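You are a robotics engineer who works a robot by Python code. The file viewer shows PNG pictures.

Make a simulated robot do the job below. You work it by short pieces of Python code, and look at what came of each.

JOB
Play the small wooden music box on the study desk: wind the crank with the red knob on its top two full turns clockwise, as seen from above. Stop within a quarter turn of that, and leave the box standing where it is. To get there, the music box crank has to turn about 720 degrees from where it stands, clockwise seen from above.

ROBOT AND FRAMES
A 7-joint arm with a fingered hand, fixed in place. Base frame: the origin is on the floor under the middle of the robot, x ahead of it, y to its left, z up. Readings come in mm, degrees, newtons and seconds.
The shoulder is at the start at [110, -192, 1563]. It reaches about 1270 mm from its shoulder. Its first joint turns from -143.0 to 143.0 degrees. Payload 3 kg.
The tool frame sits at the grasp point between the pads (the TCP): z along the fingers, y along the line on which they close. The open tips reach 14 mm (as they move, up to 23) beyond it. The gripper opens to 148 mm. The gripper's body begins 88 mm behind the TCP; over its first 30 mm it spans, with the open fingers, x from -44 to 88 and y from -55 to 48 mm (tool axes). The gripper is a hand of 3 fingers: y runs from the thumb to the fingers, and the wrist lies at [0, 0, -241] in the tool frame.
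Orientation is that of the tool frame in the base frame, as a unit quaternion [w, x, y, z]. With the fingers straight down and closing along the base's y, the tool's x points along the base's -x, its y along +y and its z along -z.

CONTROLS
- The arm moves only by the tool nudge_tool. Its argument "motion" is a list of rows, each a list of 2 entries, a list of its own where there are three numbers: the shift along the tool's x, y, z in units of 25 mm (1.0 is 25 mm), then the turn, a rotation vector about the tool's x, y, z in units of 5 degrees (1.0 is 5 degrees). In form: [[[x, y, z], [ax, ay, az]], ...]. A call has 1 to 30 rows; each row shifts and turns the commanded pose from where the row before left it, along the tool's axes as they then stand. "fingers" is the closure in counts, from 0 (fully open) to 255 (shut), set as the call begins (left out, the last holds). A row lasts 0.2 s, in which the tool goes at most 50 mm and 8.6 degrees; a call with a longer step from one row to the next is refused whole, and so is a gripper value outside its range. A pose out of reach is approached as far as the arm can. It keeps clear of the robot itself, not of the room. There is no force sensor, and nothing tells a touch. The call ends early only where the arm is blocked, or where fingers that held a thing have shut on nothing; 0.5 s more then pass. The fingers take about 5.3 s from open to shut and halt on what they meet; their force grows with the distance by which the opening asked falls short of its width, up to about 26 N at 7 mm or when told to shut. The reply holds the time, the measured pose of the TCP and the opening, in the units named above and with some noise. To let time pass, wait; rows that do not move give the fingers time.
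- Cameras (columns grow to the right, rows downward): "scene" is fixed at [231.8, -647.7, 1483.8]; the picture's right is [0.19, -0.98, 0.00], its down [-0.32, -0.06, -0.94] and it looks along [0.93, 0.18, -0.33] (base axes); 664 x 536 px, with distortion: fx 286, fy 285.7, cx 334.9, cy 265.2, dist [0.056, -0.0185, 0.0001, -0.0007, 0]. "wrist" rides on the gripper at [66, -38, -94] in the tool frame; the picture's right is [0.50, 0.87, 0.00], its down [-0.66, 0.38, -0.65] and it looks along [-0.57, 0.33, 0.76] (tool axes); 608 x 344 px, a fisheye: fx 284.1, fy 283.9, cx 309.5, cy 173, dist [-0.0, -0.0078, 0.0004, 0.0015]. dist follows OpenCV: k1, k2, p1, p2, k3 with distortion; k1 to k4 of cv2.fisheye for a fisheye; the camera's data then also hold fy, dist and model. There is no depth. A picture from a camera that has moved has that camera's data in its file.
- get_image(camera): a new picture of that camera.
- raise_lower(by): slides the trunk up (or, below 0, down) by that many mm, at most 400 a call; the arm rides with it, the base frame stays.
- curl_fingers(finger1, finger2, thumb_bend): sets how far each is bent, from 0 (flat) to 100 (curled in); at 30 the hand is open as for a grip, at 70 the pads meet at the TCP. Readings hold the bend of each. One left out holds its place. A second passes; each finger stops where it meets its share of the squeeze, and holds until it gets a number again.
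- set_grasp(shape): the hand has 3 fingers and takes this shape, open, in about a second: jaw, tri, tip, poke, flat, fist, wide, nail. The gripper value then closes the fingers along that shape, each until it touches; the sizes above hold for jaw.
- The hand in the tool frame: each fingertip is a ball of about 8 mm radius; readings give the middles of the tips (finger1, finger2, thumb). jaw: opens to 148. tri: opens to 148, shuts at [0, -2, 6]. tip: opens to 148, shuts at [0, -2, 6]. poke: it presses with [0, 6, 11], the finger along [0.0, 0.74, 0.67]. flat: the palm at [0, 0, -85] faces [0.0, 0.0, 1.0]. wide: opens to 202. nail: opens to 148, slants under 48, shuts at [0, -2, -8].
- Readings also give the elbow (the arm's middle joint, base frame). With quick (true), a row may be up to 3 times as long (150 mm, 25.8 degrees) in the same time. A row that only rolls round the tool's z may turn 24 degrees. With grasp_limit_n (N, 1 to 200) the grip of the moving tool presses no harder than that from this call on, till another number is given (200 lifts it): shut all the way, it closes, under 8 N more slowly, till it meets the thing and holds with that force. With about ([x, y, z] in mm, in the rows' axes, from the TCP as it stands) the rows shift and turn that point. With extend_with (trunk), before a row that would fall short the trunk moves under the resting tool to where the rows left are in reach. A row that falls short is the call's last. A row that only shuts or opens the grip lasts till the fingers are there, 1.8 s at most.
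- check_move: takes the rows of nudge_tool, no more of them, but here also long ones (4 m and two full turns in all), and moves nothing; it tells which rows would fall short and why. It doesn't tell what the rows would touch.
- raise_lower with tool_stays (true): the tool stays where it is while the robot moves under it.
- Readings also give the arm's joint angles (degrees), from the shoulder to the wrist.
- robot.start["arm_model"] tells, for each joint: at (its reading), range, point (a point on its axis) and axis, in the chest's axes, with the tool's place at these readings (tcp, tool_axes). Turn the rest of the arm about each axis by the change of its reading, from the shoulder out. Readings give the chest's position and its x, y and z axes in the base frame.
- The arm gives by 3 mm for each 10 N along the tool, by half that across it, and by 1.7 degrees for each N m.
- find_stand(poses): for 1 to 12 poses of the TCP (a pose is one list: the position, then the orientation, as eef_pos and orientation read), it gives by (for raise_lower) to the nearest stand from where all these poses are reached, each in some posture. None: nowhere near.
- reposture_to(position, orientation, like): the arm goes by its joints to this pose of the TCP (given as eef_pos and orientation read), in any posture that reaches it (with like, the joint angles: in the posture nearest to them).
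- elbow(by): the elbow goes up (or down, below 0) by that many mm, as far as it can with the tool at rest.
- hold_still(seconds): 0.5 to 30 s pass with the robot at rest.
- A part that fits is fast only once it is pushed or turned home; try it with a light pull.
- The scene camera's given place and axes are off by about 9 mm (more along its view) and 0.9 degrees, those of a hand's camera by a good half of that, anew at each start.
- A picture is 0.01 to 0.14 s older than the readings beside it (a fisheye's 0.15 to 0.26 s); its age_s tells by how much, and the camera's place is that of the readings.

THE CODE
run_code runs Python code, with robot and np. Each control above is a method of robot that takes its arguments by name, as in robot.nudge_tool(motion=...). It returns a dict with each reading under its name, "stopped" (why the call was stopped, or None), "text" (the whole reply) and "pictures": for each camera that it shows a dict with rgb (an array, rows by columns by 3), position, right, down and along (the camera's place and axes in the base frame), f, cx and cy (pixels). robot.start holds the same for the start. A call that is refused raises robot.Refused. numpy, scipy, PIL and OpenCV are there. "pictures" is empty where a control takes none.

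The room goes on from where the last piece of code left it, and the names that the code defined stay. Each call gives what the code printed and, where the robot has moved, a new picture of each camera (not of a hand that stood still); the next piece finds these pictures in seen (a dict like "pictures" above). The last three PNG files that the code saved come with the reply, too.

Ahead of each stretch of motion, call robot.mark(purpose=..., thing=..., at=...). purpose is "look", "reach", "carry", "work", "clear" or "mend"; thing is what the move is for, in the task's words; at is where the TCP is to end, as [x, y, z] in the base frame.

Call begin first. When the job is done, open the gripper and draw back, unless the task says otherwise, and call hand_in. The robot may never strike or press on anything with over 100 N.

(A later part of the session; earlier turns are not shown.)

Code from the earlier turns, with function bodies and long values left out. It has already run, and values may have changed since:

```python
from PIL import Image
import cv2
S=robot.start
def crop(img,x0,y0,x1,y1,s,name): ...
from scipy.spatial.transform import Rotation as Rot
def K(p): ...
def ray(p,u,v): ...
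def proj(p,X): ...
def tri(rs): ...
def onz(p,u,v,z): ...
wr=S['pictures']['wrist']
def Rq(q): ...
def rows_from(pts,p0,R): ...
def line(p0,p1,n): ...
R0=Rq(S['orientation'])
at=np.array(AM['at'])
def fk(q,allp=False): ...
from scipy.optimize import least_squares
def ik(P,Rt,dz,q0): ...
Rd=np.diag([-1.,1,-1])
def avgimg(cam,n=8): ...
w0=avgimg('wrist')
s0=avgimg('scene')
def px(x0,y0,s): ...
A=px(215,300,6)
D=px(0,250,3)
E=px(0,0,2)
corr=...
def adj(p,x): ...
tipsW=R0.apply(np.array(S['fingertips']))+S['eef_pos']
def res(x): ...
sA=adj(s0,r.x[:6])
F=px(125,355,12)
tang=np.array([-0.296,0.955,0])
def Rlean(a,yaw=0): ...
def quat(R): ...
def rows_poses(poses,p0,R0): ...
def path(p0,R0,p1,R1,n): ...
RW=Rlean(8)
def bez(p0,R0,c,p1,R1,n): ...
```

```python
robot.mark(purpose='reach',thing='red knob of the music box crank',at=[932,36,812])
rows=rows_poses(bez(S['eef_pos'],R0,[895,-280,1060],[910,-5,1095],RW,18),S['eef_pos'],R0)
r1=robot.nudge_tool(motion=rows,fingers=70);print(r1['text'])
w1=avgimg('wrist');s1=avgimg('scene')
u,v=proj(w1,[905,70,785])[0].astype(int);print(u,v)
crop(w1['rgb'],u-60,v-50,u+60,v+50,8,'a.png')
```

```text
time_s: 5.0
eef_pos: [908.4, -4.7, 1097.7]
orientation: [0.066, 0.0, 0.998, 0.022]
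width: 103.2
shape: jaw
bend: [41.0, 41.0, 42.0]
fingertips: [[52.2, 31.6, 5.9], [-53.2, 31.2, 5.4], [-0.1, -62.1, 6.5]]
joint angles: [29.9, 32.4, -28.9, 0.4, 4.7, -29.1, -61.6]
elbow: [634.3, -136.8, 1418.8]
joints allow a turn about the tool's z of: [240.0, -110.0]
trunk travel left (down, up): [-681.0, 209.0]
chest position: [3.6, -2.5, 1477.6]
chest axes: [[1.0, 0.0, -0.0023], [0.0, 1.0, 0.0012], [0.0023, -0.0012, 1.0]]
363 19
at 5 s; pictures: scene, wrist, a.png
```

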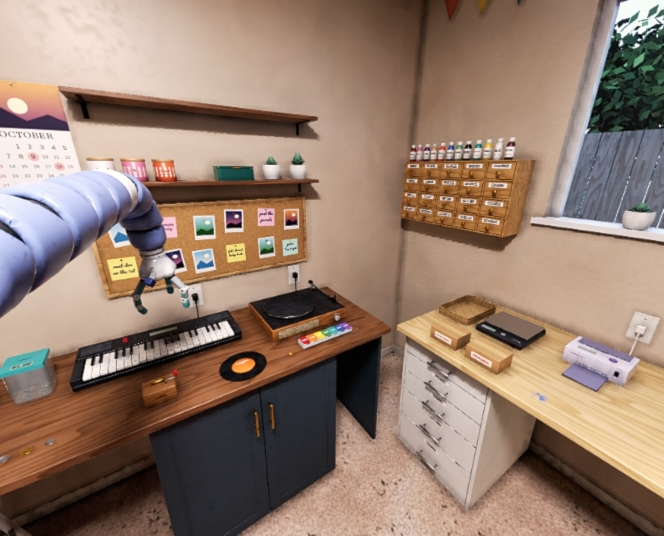

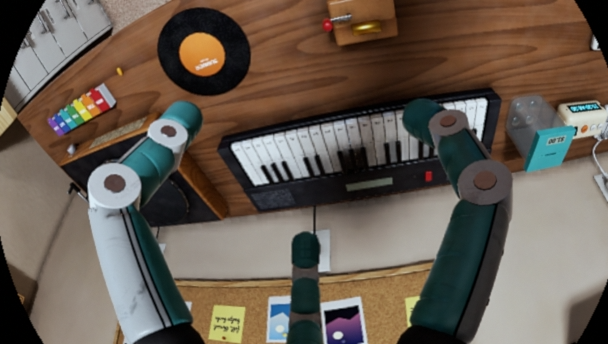

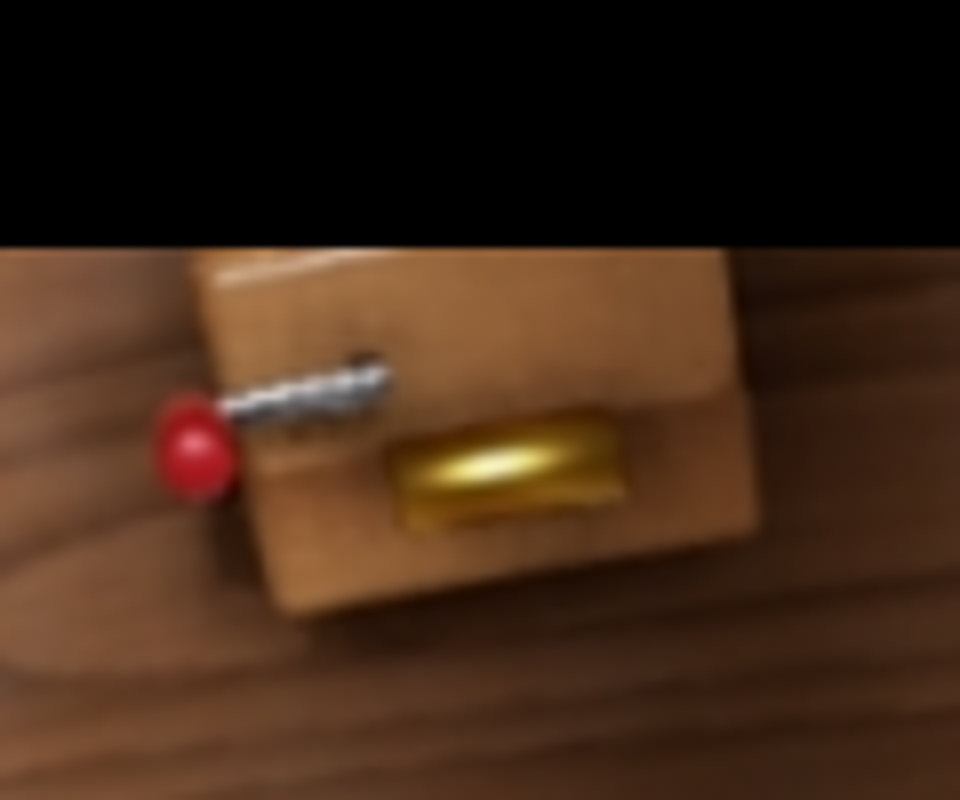

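```python
G=px(303,-31,8)
kn,e=tri([ray(sA,*F(604,215)),ray(w1,*G(196,450))]);print(kn,e)
print(tri([ray(sA,*F(487,308)),ray(w1,*G(372,382))]))
assert kn[2]<825
r2=robot.raise_lower(by=-220);print(r2['text'])
w2=avgimg('wrist');s2=avgimg('scene')
u,v=proj(w2,[905,70,785])[0].astype(int);print(u,v)
crop(w2['rgb'],u-100,v-80,u+100,v+80,6,'a.png')
```

```text
[928.5  26.6 816.4] [np.float64(3.0207607432646433), np.float64(3.020760743264898)]
(array([907. ,  48.2, 799.3]), [np.float64(2.7929748036192183), np.float64(2.7929748036191273)])
time_s: 8.1
eef_pos: [906.9, -2.9, 878.9]
orientation: [0.066, 0.0, 0.998, 0.022]
width: 103.2
shape: jaw
bend: [41.0, 41.0, 42.0]
fingertips: [[52.2, 31.6, 5.9], [-53.2, 31.2, 5.4], [-0.1, -62.1, 6.5]]
joint angles: [29.9, 32.2, -29.0, 0.6, 4.1, -29.3, -61.6]
elbow: [636.9, -140.8, 1199.4]
trunk travel left (down, up): [-461.0, 429.0]
chest position: [2.9, -0.6, 1258.1]
chest axes: [[1.0, 0.0, -0.0023], [0.0, 1.0, 0.0011], [0.0023, -0.0011, 1.0]]
398 106
at 8 s; pictures: scene, wrist, a.png
```

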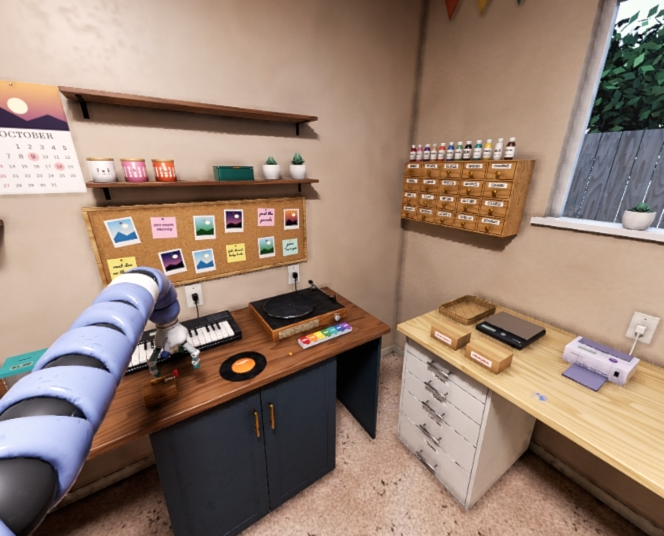

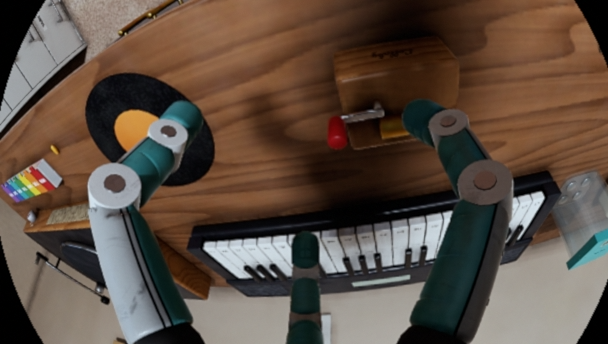

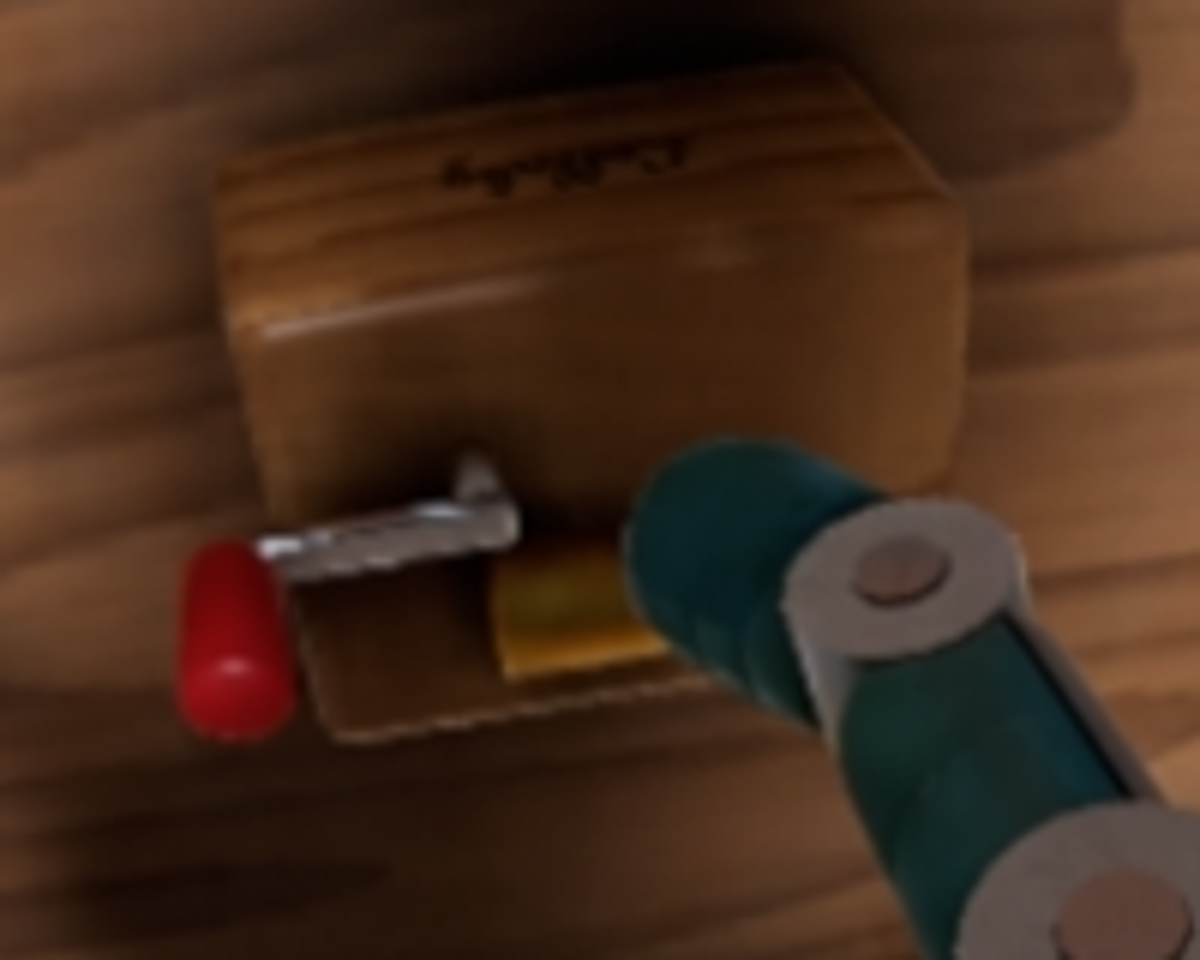

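```python
H=px(298,26,6)
print('knob',tri([ray(w1,*G(196,450)),ray(w2,*H(234,642))]))
print('knob',tri([ray(sA,*F(604,215)),ray(w1,*G(196,450)),ray(w2,*H(234,642))]))
print('hub',tri([ray(w1,*G(372,382)),ray(w2,*H(492,525))]))
print('corner',tri([ray(w1,*G(283,618)),ray(w2,*H(335,745))]))
print('gold',tri([ray(w1,*G(409,535)),ray(w2,*H(506,682))]))
def circ3(c,r,cam,n=40):
    d=np.array(c)-cam['position'];L=np.linalg.norm(d);d/=L;a=np.cross(d,[0.3,0.1,1]);a/=np.linalg.norm(a);b=np.cross(d,a)
    rr=r*L/np.sqrt(L*L-r*r)
    return np.array([c+rr*(np.cos(t)*a+np.sin(t)*b) for t in np.linspace(0,2*np.pi,n)])
def show(cam,box,s,curves=(),name='a.png',gamma=0.7):
    x0,y0,x1,y1=box
    im=np.array(Image.fromarray((255*(cam['rgb']/255.)**gamma).astype(np.uint8)).crop(box).resize(((x1-x0)*s,(y1-y0)*s),Image.BICUBIC))
    for c in curves:
        q=(proj(cam,c)+.5-[x0,y0])*s
        if len(q)==1: cv2.circle(im,tuple(q[0].astype(int)),3,(0,255,0),-1)
        else: cv2.polylines(im,[q.astype(np.int32)],False,(255,255,0),1,cv2.LINE_AA)
    Image.fromarray(im).save(name)
def toolpose(cam):
    # tool pose from nominal camera data
    Mc=np.stack([cam['right'],cam['down'],cam['along']],1)
    R=Rot.from_matrix(Mc@MC.T);return cam['position']-R.apply(PC),R
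MC=R0.inv().as_matrix()@np.stack([wr['right'],wr['down'],wr['along']],1);PC=R0.inv().apply(wr['position']-S['eef_pos']);print(MC.round(4).tolist(),PC)
for rr in (r1,):
    c=rr['pictures'].get('wrist')
    if c: Rr=Rq(rr['orientation']);print((Rr.inv().as_matrix()@np.stack([c['right'],c['down'],c['along']],1)).round(4).tolist(),Rr.inv().apply(c['position']-rr['eef_pos']))
p,R=toolpose(w2);print(p,quat(R))
tw=R.apply(r2['fingertips'])+p
show(w2,(140,70,470,290),4,[circ3(t,8,w2) for t in tw])
p,R=toolpose(w0);tw=R.apply(S['fingertips'])+p
show(w0,(100,50,510,290),3,[circ3(t,8,w0) for t in tw],'b.png')
```

```text
knob (array([928.5,  24.5, 821.8]), [np.float64(1.2857508803406756), np.float64(1.285750880340434)])
knob (array([928.9,  26.7, 817.4]), [np.float64(3.4550010182911284), np.float64(2.8206460966076947), np.float64(1.6916129247912879)])
hub (array([905.1,  43.3, 813.9]), [np.float64(1.1008801921039428), np.float64(1.1008801921038456)])
corner (array([955.5,  60.2, 794.8]), [np.float64(1.3754320209259794), np.float64(1.3754320209259006)])
gold (array([927.5,  66.4, 804.4]), [np.float64(0.7099835346355136), np.float64(0.7099835346355118)])
[[0.5015, -0.6534, -0.5671], [0.8651, 0.3764, 0.3315], [-0.0032, -0.6569, 0.754]] [ 66.4 -38.5 -92.8]
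[909.1  -3.5 879.7] [np.float64(0.06714632433599632), np.float64(0.0013824080708241173), np.float64(0.997546173897685), np.float64(0.019776021292984745)]
at 8 s; pictures: a.png, b.png
```

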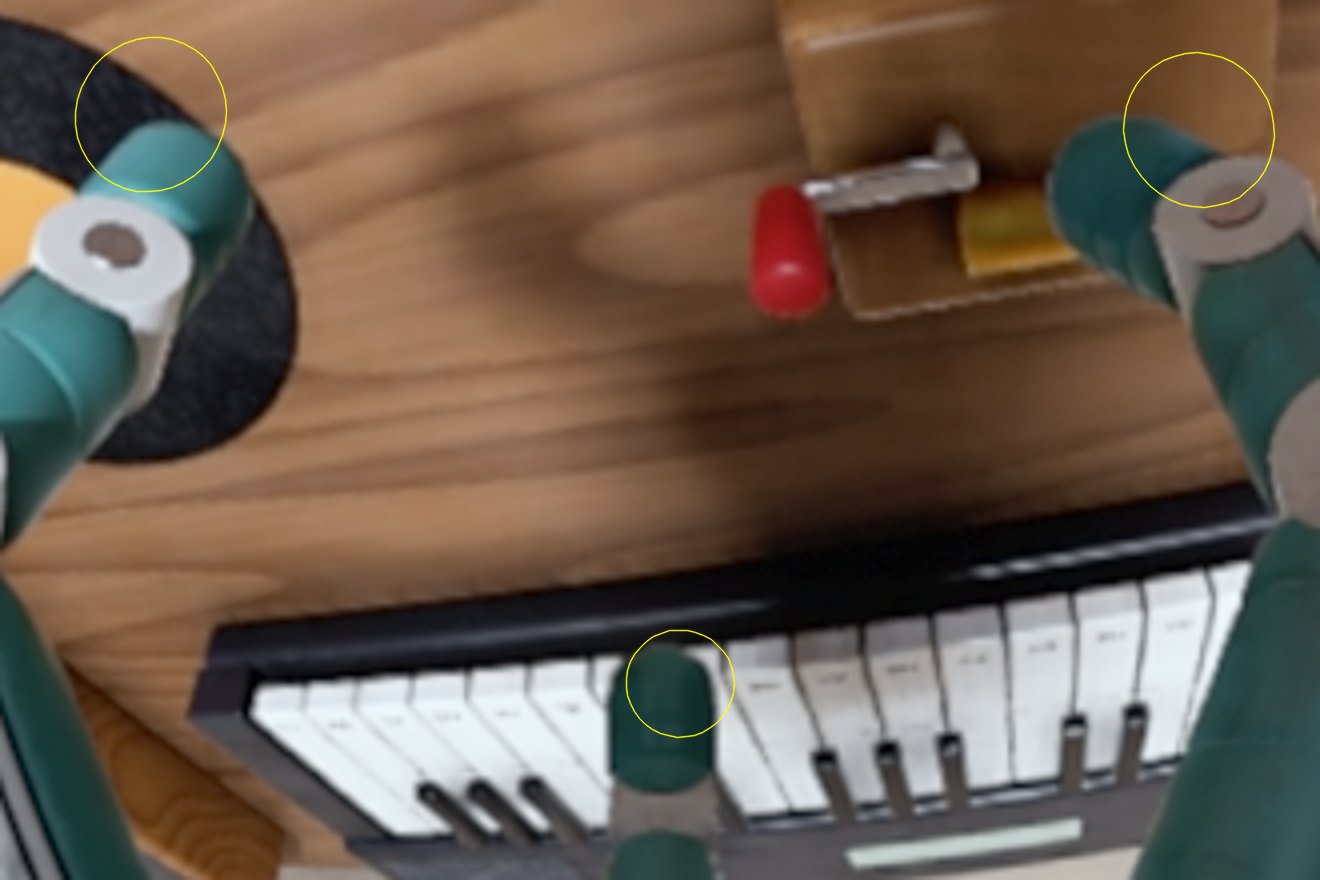

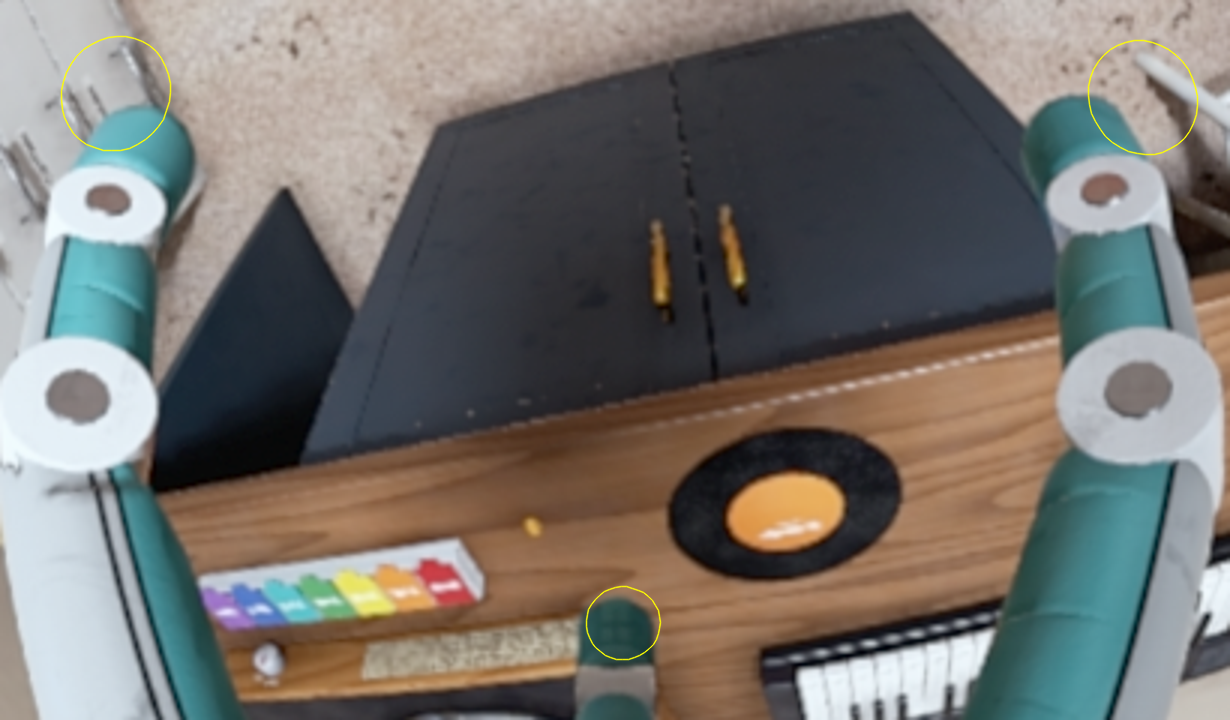

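```python
for i in range(4):
    g=robot.get_image(camera='wrist');c=g['pictures']['wrist'];print(c['position'],c['along'].round(4).tolist(),c['right'].round(4).tolist())
print(g['text'],g['taken'])
print(w0['position'],w1['position'],w2['position'])
show(w2,(140,80,220,160),12,name='a.png');show(w2,(385,80,465,160),12,name='b.png');show(w2,(270,215,350,295),12,name='c.png')
```

```text
[830.9 -45.3 961.1] [0.663, 0.3578, -0.6575] [-0.4974, 0.867, -0.0297]
[830.9 -45.3 961.1] [0.663, 0.3578, -0.6575] [-0.4974, 0.867, -0.0297]
[830.9 -45.3 961.1] [0.663, 0.3578, -0.6575] [-0.4974, 0.867, -0.0297]
[830.9 -45.3 961.1] [0.663, 0.3578, -0.6575] [-0.4974, 0.867, -0.0297]
taken 
[ 736.5 -459.4 1136. ] [ 830.5  -47.9 1179.8] [830.9 -45.3 961.1]
at 8 s; pictures: a.png, b.png, c.png
```

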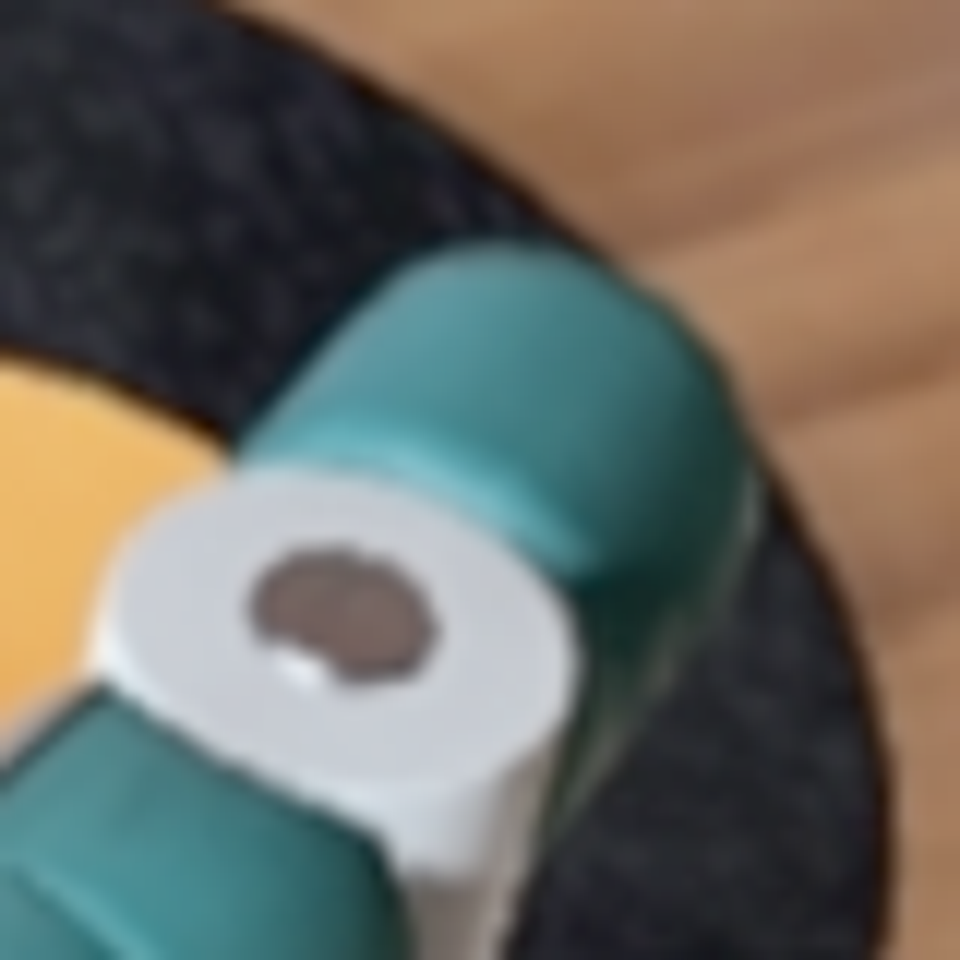

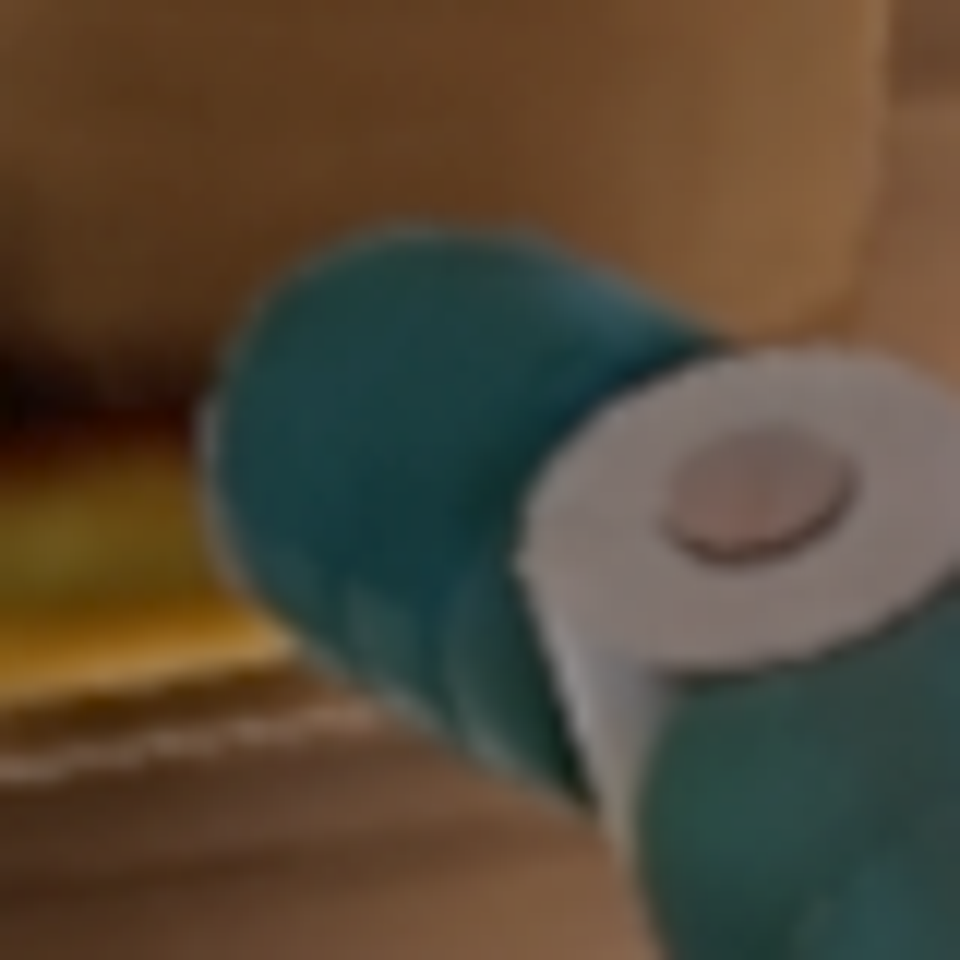

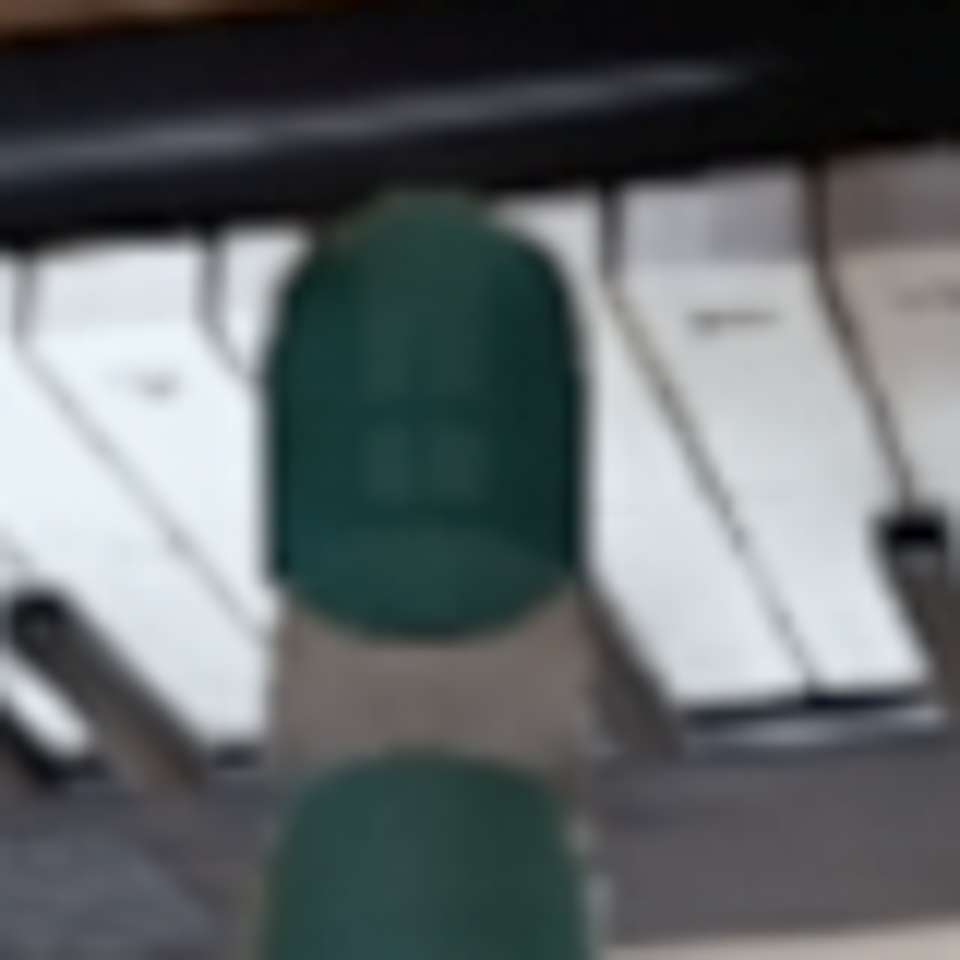

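```python
al=np.array([-66,38.1,88.2]);al=np.array([-0.566,0.327,0.757]);al/=np.linalg.norm(al);ri=np.array([0.5,0.866,0]);ri-=al*(ri@al);ri/=np.linalg.norm(ri)
MC=np.stack([ri,np.cross(al,ri),al],1);PC=np.array([66,-38.1,-94.])
for w,rr in((w0,S),(w1,r1),(w2,r2)):
    p,R=toolpose(w);print(p-rr['eef_pos'],np.degrees((R*Rq(rr['orientation']).inv()).as_rotvec()).round(2).tolist())
def toolcam(x):
    M=Rot.from_rotvec(np.radians(x[3:6])).as_matrix()@MC
    q={k:w0[k] for k in('f','fy','cx','cy','dist','model')};q.update(position=PC+x[:3],right=M[:,0],down=M[:,1],along=M[:,2]);return q
def wadj(w,x,e=np.zeros(6)):
    p,R=toolpose(w);p=p+e[:3];R=Rot.from_rotvec(np.radians(e[3:]))*R;t=toolcam(x);q=dict(w)
    q['position']=p+R.apply(t['position'])
    for k in('right','down','along'):q[k]=R.apply(t[k])
    return q
Ta=px(140,80,12);Tb=px(385,80,12);Tc=px(270,215,12);T0=px(100,50,3)
tipobs=[(r2['fingertips'][2],Ta(535,460)),(r2['fingertips'][0],Tb(425,445)),(r2['fingertips'][1],Tc(428,345)),
(S['fingertips'][2],T0(141,159)),(S['fingertips'][0],T0(1075,149)),(S['fingertips'][1],T0(615,635))]
def rt(x):
    return np.r_[(proj(toolcam(x),[t[0] for t in tipobs])-np.array([t[1] for t in tipobs])).ravel()/1.,x[:3]/5,x[3:6]/.4]
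rf=least_squares(rt,np.zeros(6));print(rf.x.round(2).tolist(),rf.fun, MC.T@rf.x[:3])
crop(w1['rgb'],0,0,608,344,2,'a.png');crop(w2['rgb'],0,0,608,344,2,'b.png')
def ortho(cam,z,x0=700,x1=1250,y0=-250,y1=300,s=1.5):
    xs=np.arange(x0,x1,1/s);ys=np.arange(y1,y0,-1/s);X,Y=np.meshgrid(xs,ys)
    q=proj(cam,np.c_[X.ravel(),Y.ravel(),np.full(X.size,z)]).astype(np.float32)
    return cv2.remap(cam['rgb'],q[:,0].reshape(X.shape),q[:,1].reshape(X.shape),cv2.INTER_CUBIC)
Image.fromarray(np.hstack([ortho(wadj(w1,rf.x),745),ortho(wadj(w2,rf.x),745)])).save('c.png')
```

```text
[-0.3  0.1 -0.9] [0.28, -0.13, 0.09]
[-0.1 -1.1 -0.5] [0.1, -0.03, -0.06]
[ 2.1 -0.4 -0.2] [0.02, -0.26, -0.05]
[12.43, -3.05, -7.0, -0.12, 0.57, 0.49] [-1.   0.  -0.1  1.4  0.2  0.7  0.7 -0.5  0.8 -0.7 -0.6 -1.6  2.5 -0.6
 -1.4 -0.3  1.4  1.2] [  3.6  -4.7 -13.3]
at 8 s; pictures: a.png, b.png, c.png
```

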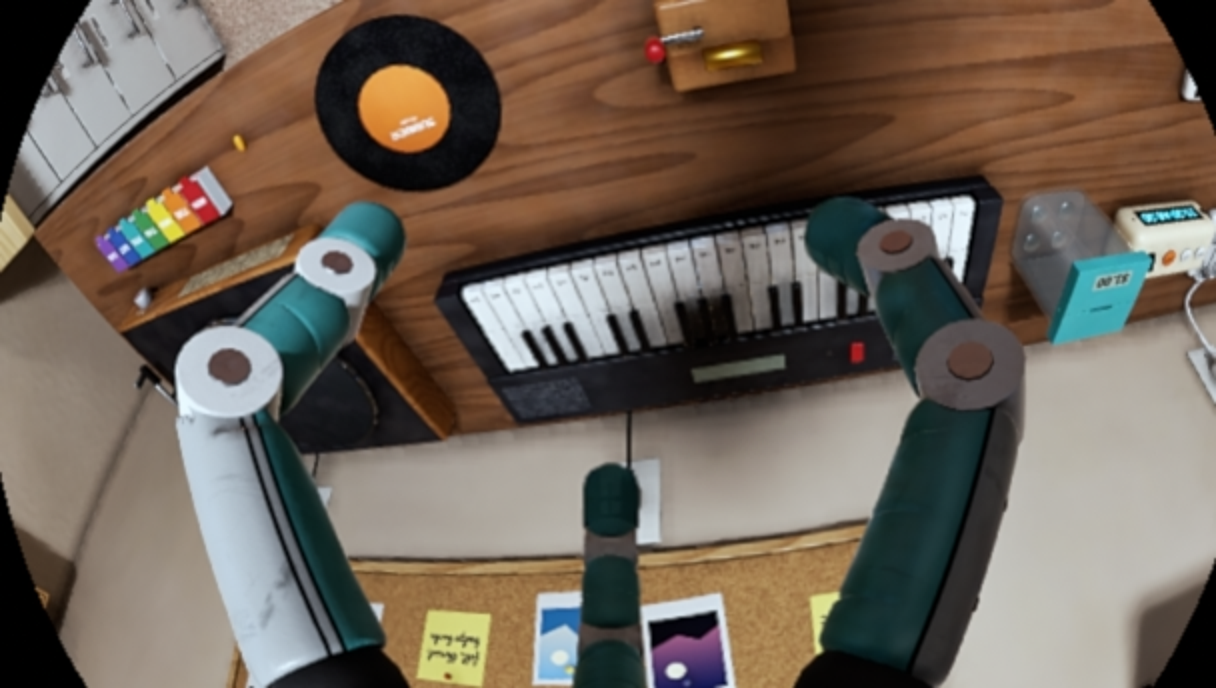

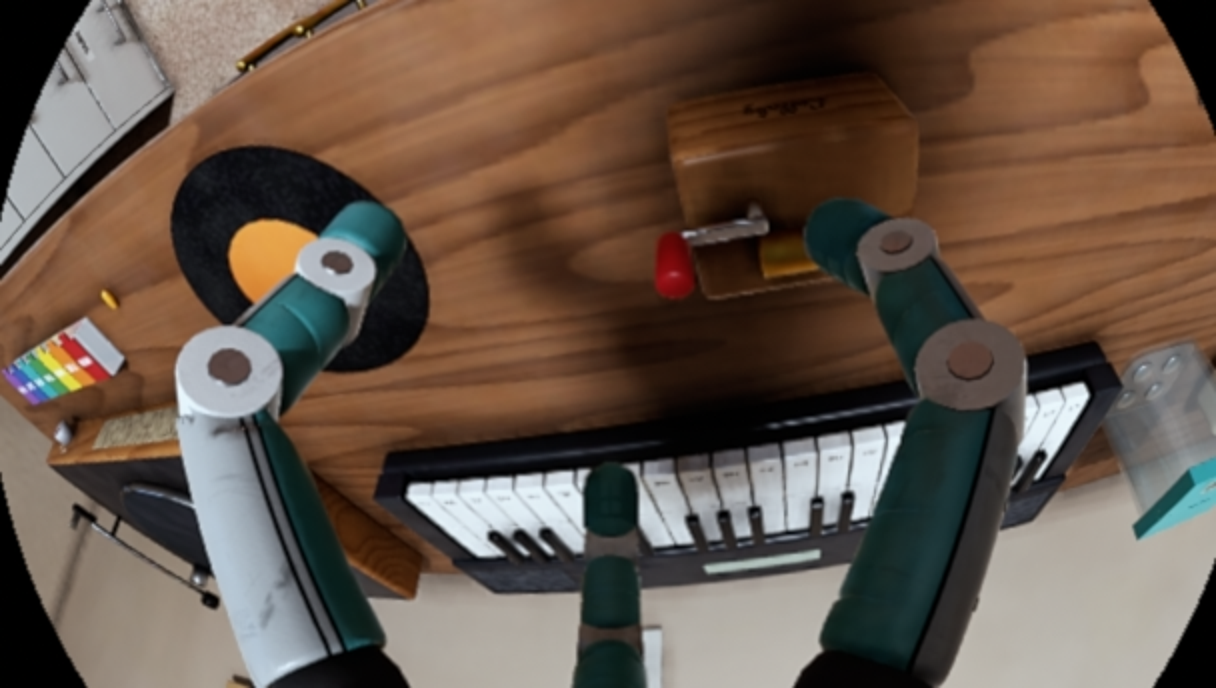

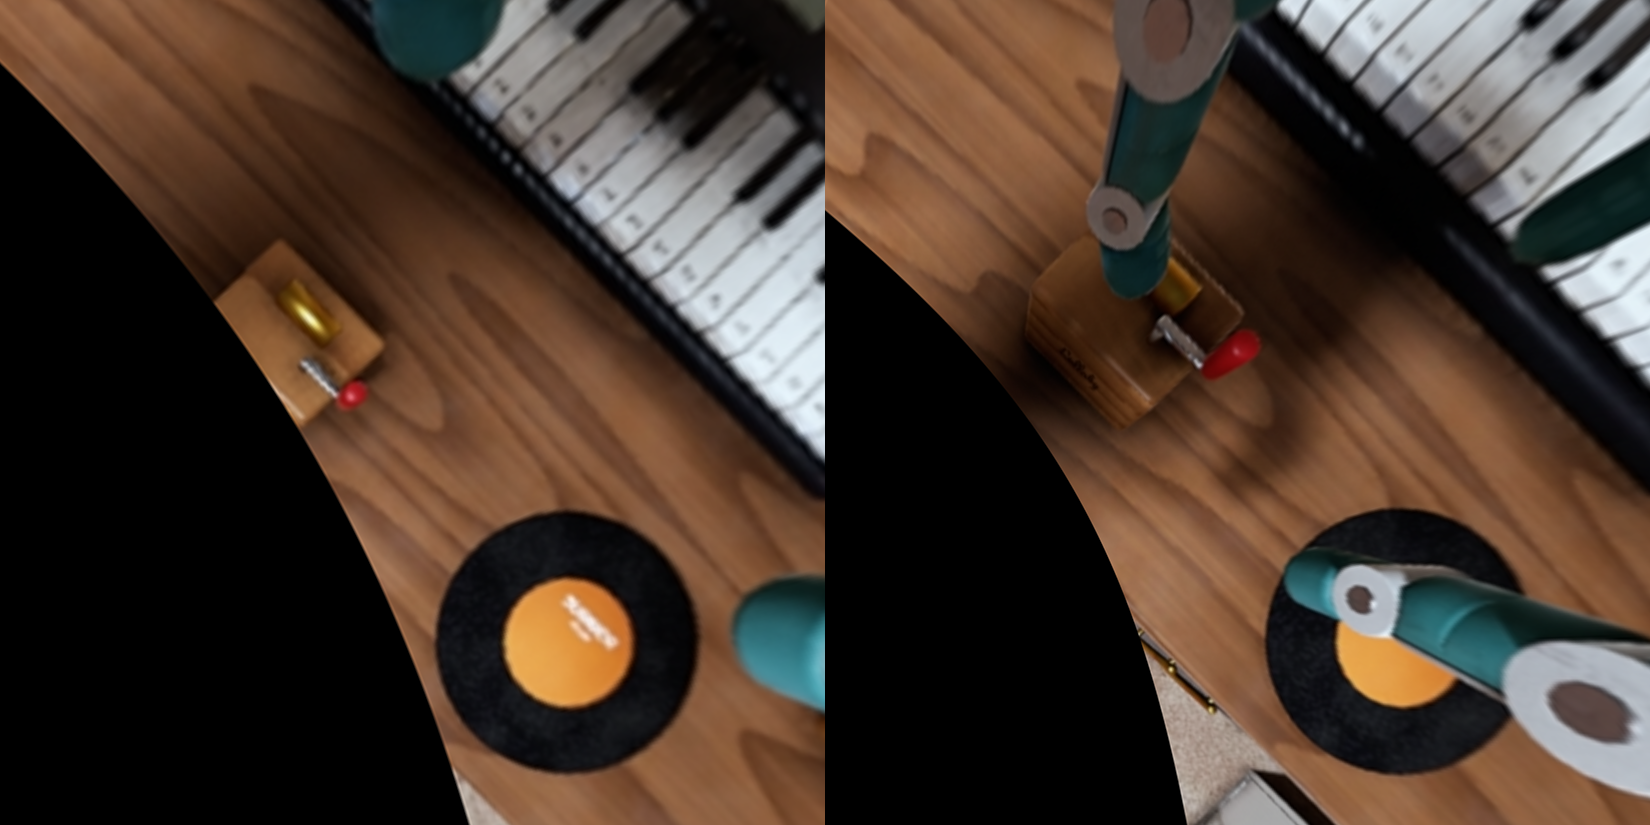

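```python
def hp(im):
    g=np.log(cv2.cvtColor(im,cv2.COLOR_RGB2GRAY).astype(np.float32)+12);return cv2.GaussianBlur(g,(0,0),1.5)-cv2.GaussianBlur(g,(0,0),7)
def deskmatch(ca,cb,z,cs,hw=30,sr=14,thr=.7):
    a=hp(ortho(ca,z));b=hp(ortho(cb,z));out=[]
    for u,v in cs:
        m=cv2.matchTemplate(b[v-hw-sr:v+hw+sr+1,u-hw-sr:u+hw+sr+1],a[v-hw:v+hw+1,u-hw:u+hw+1],cv2.TM_CCOEFF_NORMED)
        j,i=np.unravel_index(m.argmax(),m.shape)
        if m.max()<thr or min(i,j)<1 or max(i,j)>2*sr-1: print('no',u,v,m.max());continue
        Hs=np.array([[m[j,i+1]+m[j,i-1]-2*m[j,i],(m[j+1,i+1]+m[j-1,i-1]-m[j+1,i-1]-m[j-1,i+1])/4],[0,m[j+1,i]+m[j-1,i]-2*m[j,i]]]);Hs[1,0]=Hs[0,1]
        d=np.clip(-np.linalg.solve(Hs,[(m[j,i+1]-m[j,i-1])/2,(m[j+1,i]-m[j-1,i])/2]),-1.5,1.5)+[i-sr,j-sr]
        Pa=[700+u/1.5,300-v/1.5,z];Pb=[700+(u+d[0])/1.5,300-(v+d[1])/1.5,z];print(u,v,d/1.5,round(float(m.max()),2))
        out.append((proj(ca,Pa)[0],proj(cb,Pb)[0]))
    return out
dm=deskmatch(wadj(w1,rf.x),wadj(w2,rf.x),745,[(432,415),(470,295),(548,465),(447,660),(560,765),(650,735),(600,505),(130,110)],hw=26,thr=.55)
obs=[({'s':a,'w0':b},t) for a,b,t in corr]
obs[2][0]['w1']=E(404,109);obs[3][0].update(w1=E(239,143),w2=E(110,299));obs[4][0].update(w1=E(208,166),w2=E(86,317))
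obs[10][0].update(w1=E(143,298),w2=E(64,433));obs[15][0].update(w1=E(974,197),w2=E(1086,383));obs[16][0].update(w1=E(461,286),w2=E(407,485));obs[17][0].update(w1=E(1053,344),w2=E(1139,539))
obs+=[({'w1':a,'w2':b},'d') for a,b in dm]
obs+=[({'w1':E(739,369),'w2':E(762,562),'s':D(490,243)},'x')]
names={}
names['knob']=len(obs);obs.append(({'s':F(604,215),'w1':G(196,450),'w2':H(234,642)},'x'))
names['gold']=len(obs);obs.append(({'w1':G(409,535),'w2':H(506,682)},'x'))
names['hub']=len(obs);obs.append(({'s':F(487,308),'w1':G(372,382),'w2':H(492,525)},'x'))
views={'w0':w0,'w1':w1,'w2':w2}
def BA():
    vn=list(views);nv=len(vn)
    def cams(x):
        c={'s':adj(s0,x[:6])}
        for i,n in enumerate(vn): c[n]=wadj(views[n],x[6:12],x[13+6*i:19+6*i])
        return c
    x0=np.r_[np.zeros(6),rf.x,745,np.zeros(6*nv)];c=cams(x0);n0=len(x0)
    X0=np.array([tri([ray(c[k],*uv) for k,uv in o.items()])[0] for o,_ in obs])
    idx={k:[i for i,(o,_) in enumerate(obs) if k in o] for k in c};uv={k:np.array([obs[i][0][k] for i in idx[k]]) for k in c}
    def res(x):
        c=cams(x);X=x[n0:].reshape(-1,3)
        r=[x[:3]/7,x[3:6]/.6,MC.T@x[6:9]/[4,4,9],x[9:12]/.4,(x[13:n0].reshape(-1,6)/[.7,.7,.7,.12,.12,.12]).ravel()]
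        for k in c: r.append((proj(c[k],X[idx[k]])-uv[k]).ravel()/.5)
        r.append((proj(c['s'],tipsW)-np.array([A(265,437),A(405,225),A(628,360)])).ravel()/.7)
        r.append((proj(toolcam(x[6:12]),[t[0] for t in tipobs])-np.array([t[1] for t in tipobs])).ravel()/1.)
        r.append([(X[i,2]-(x[12] if t=='d' else 0))/1.5 for i,(o,t) in enumerate(obs) if t!='x'])
        return np.concatenate(r)
    r=least_squares(res,np.r_[x0,X0.ravel()],loss='soft_l1',f_scale=1.5,x_scale='jac',max_nfev=60)
    X=r.x[n0:].reshape(-1,3);print('cost',r.cost,len(r.fun)-len(r.x));print(r.x[:13].round(2).tolist());print(r.x[13:n0].reshape(-1,6).round(2).tolist())
    for n,i in names.items():print(n,X[i])
    return cams(r.x),r.x[6:12],X
cams,mx,X=BA()
print((proj(toolcam(mx),[t[0] for t in tipobs])-np.array([t[1] for t in tipobs])))
```

```text
432 415 [ 3. -2.] 0.95
470 295 [ 3.2 -2.8] 0.9
548 465 [ 3.7 -2.1] 0.99
447 660 [ 3.1 -0.6] 0.82
560 765 [5.2 1. ] 0.98
650 735 [5.7 1.3] 0.95
600 505 [ 5.2 -2.2] 0.98
130 110 [ 1.3 -2.9] 0.97
cost 22.53538543837834 97
[0.36, -6.9, 5.22, -0.21, 0.15, 0.04, 12.55, -3.53, -6.86, -0.31, 0.5, 0.45, 748.96]
[[0.02, 0.16, -0.26, -0.05, 0.03, -0.03], [0.28, 0.41, 0.16, -0.02, -0.13, 0.03], [-0.22, -0.65, 0.03, 0.09, 0.07, -0.01]]
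knob [914.1  22.  825.3]
gold [913.9  64.6 807.1]
hub [891.6  42.2 815.1]
[[-0.9  0.1]
 [-0.1  1.4]
 [ 0.3  0.4]
 [ 0.6 -0.3]
 [ 0.8 -0.6]
 [-0.6 -1.9]]
at 8 s; pictures: none, as the robot has not moved
```

```python
def hc(c,r,z): return np.array([[c[0]+r*np.cos(t),c[1]+r*np.sin(t),z] for t in np.linspace(0,2*np.pi,50)])
kn=np.array([914.1,22.]);ax=np.array([891.6,42.2])
def model(cam,kn,ax): return [circ3(np.r_[kn,830],5.8,cam),hc(kn,4,817),hc(ax,2.5,803),hc(ax,2.5,816),np.array([np.r_[ax,815],np.r_[kn,815]])]
show(cams['w2'],(318,90,408,160),12,model(cams['w2'],kn,ax),'a.png')
show(cams['w1'],(315,0,365,45),18,model(cams['w1'],kn,ax),'b.png')
p2,R2=toolpose(w2)
for a in (0,2,4,6):
  for rr in (32,45):
    ps=path(p2,R2,[914,22,858],Rlean(a),4)+[([891.6+rr*np.cos(t),42.2+rr*np.sin(t),833],Rlean(a)) for t in -np.linspace(0,2*np.pi,13)-.75]
    print(a,rr,robot.check_move(motion=rows_poses(ps,p2,R2))['text'].split('\n')[0][:150])
```

```text
0 32 every row is in reach
0 45 would fall short: row 14, 15 (row 14: the arm can't take that pose from this posture; short by 10.0 mm and 0.0 degrees; another posture of the arm rea
2 32 every row is in reach
2 45 every row is in reach
4 32 every row is in reach
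4 45 every row is in reach
6 32 every row is in reach
6 45 every row is in reach
at 8 s; pictures: scene, wrist, a.png, b.png
```

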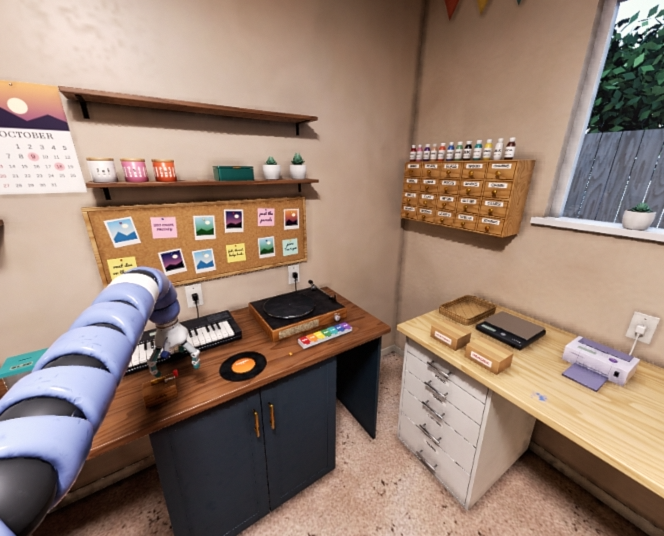

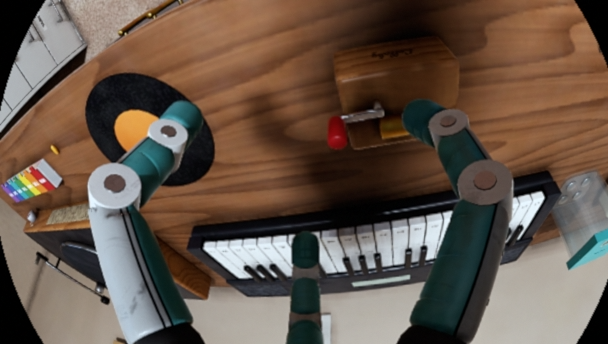

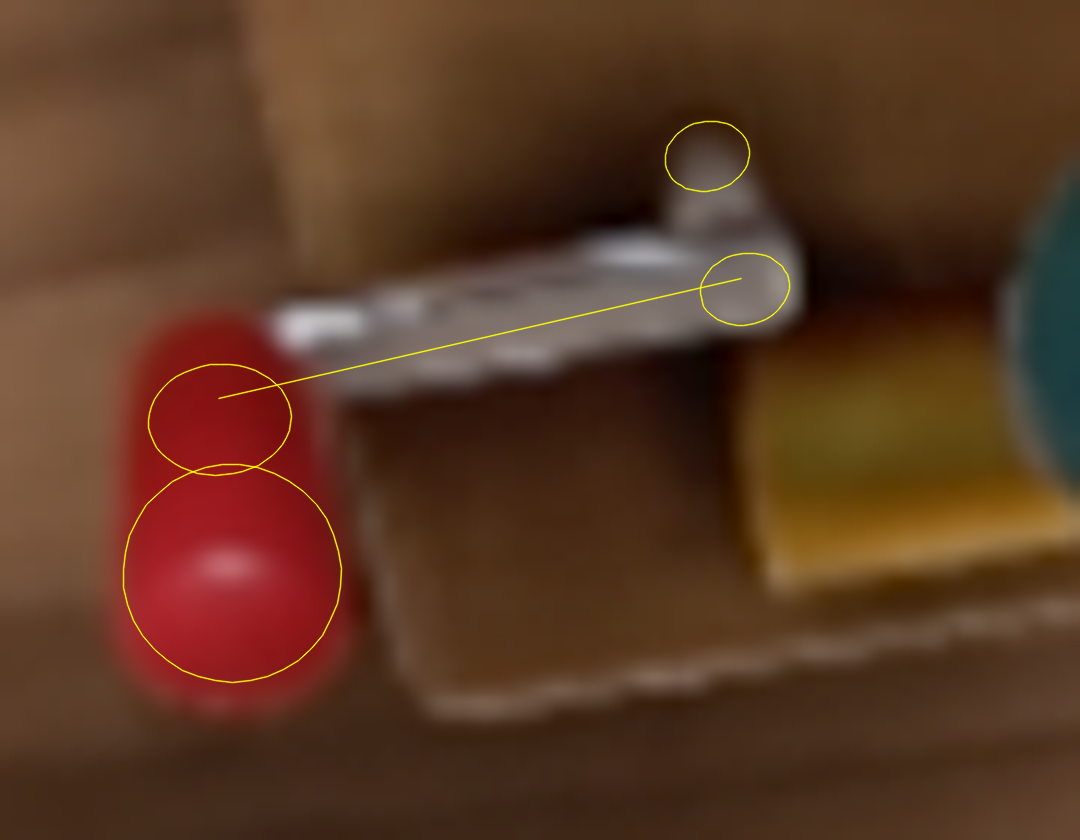

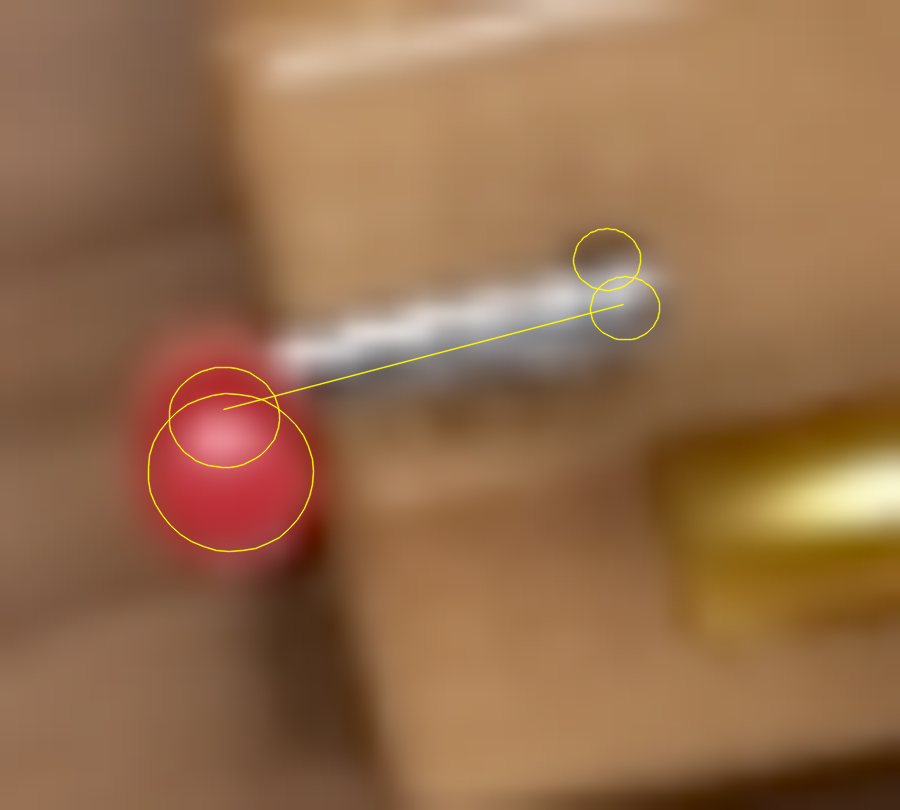

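```python
RW=Rlean(3)
pc=np.array([908.3,-3.5,878.8]);Rc=Rlean(8)
rows=rows_poses(path(pc,Rc,[913.5,22,860],RW,11),pc,Rc)
r3=robot.nudge_tool(motion=rows,fingers=195);print(r3['text'])
w3=avgimg('wrist');print(toolpose(w3)[0],np.round(quat(toolpose(w3)[1]),4).tolist(),np.round(quat(RW),4).tolist())
c3=wadj(w3,mx);p,R=toolpose(w3)
def model(cam,kn,ax): return [circ3(np.r_[kn,832],6.3,cam),circ3(np.r_[kn,818],6.3,cam),hc(ax,2.5,803),hc(ax,2.5,816),np.array([np.r_[ax,815],np.r_[kn,815]])]
show(c3,(230,60,430,220),6,model(c3,kn,ax)+[circ3(t,8,c3) for t in R.apply(r3['fingertips'])+p],'a.png')
```

```text
time_s: 10.9
eef_pos: [913.9, 20.7, 859.9]
orientation: [0.026, 0.0, 1.0, 0.011]
width: 33.8
shape: jaw
bend: [61.0, 61.0, 61.0]
fingertips: [[21.3, 13.0, 6.0], [-22.2, 12.3, 5.4], [-0.2, -25.2, 6.3]]
joint angles: [14.8, 31.7, -20.1, 0.2, 2.9, -30.4, -64.4]
elbow: [661.1, -97.8, 1190.9]
joints allow a turn about the tool's z of: [250.0, -100.0]
trunk travel left (down, up): [-461.0, 429.0]
chest position: [3.0, -0.4, 1258.1]
chest axes: [[1.0, 0.0, -0.0024], [0.0, 1.0, 0.0009], [0.0024, -0.0009, 1.0]]
[913.7  20.2 858.4] [0.0267, -0.0008, 0.9996, 0.0097] [0.025, 0.0, 0.9997, 0.0077]
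at 11 s; pictures: scene, wrist, a.png
```

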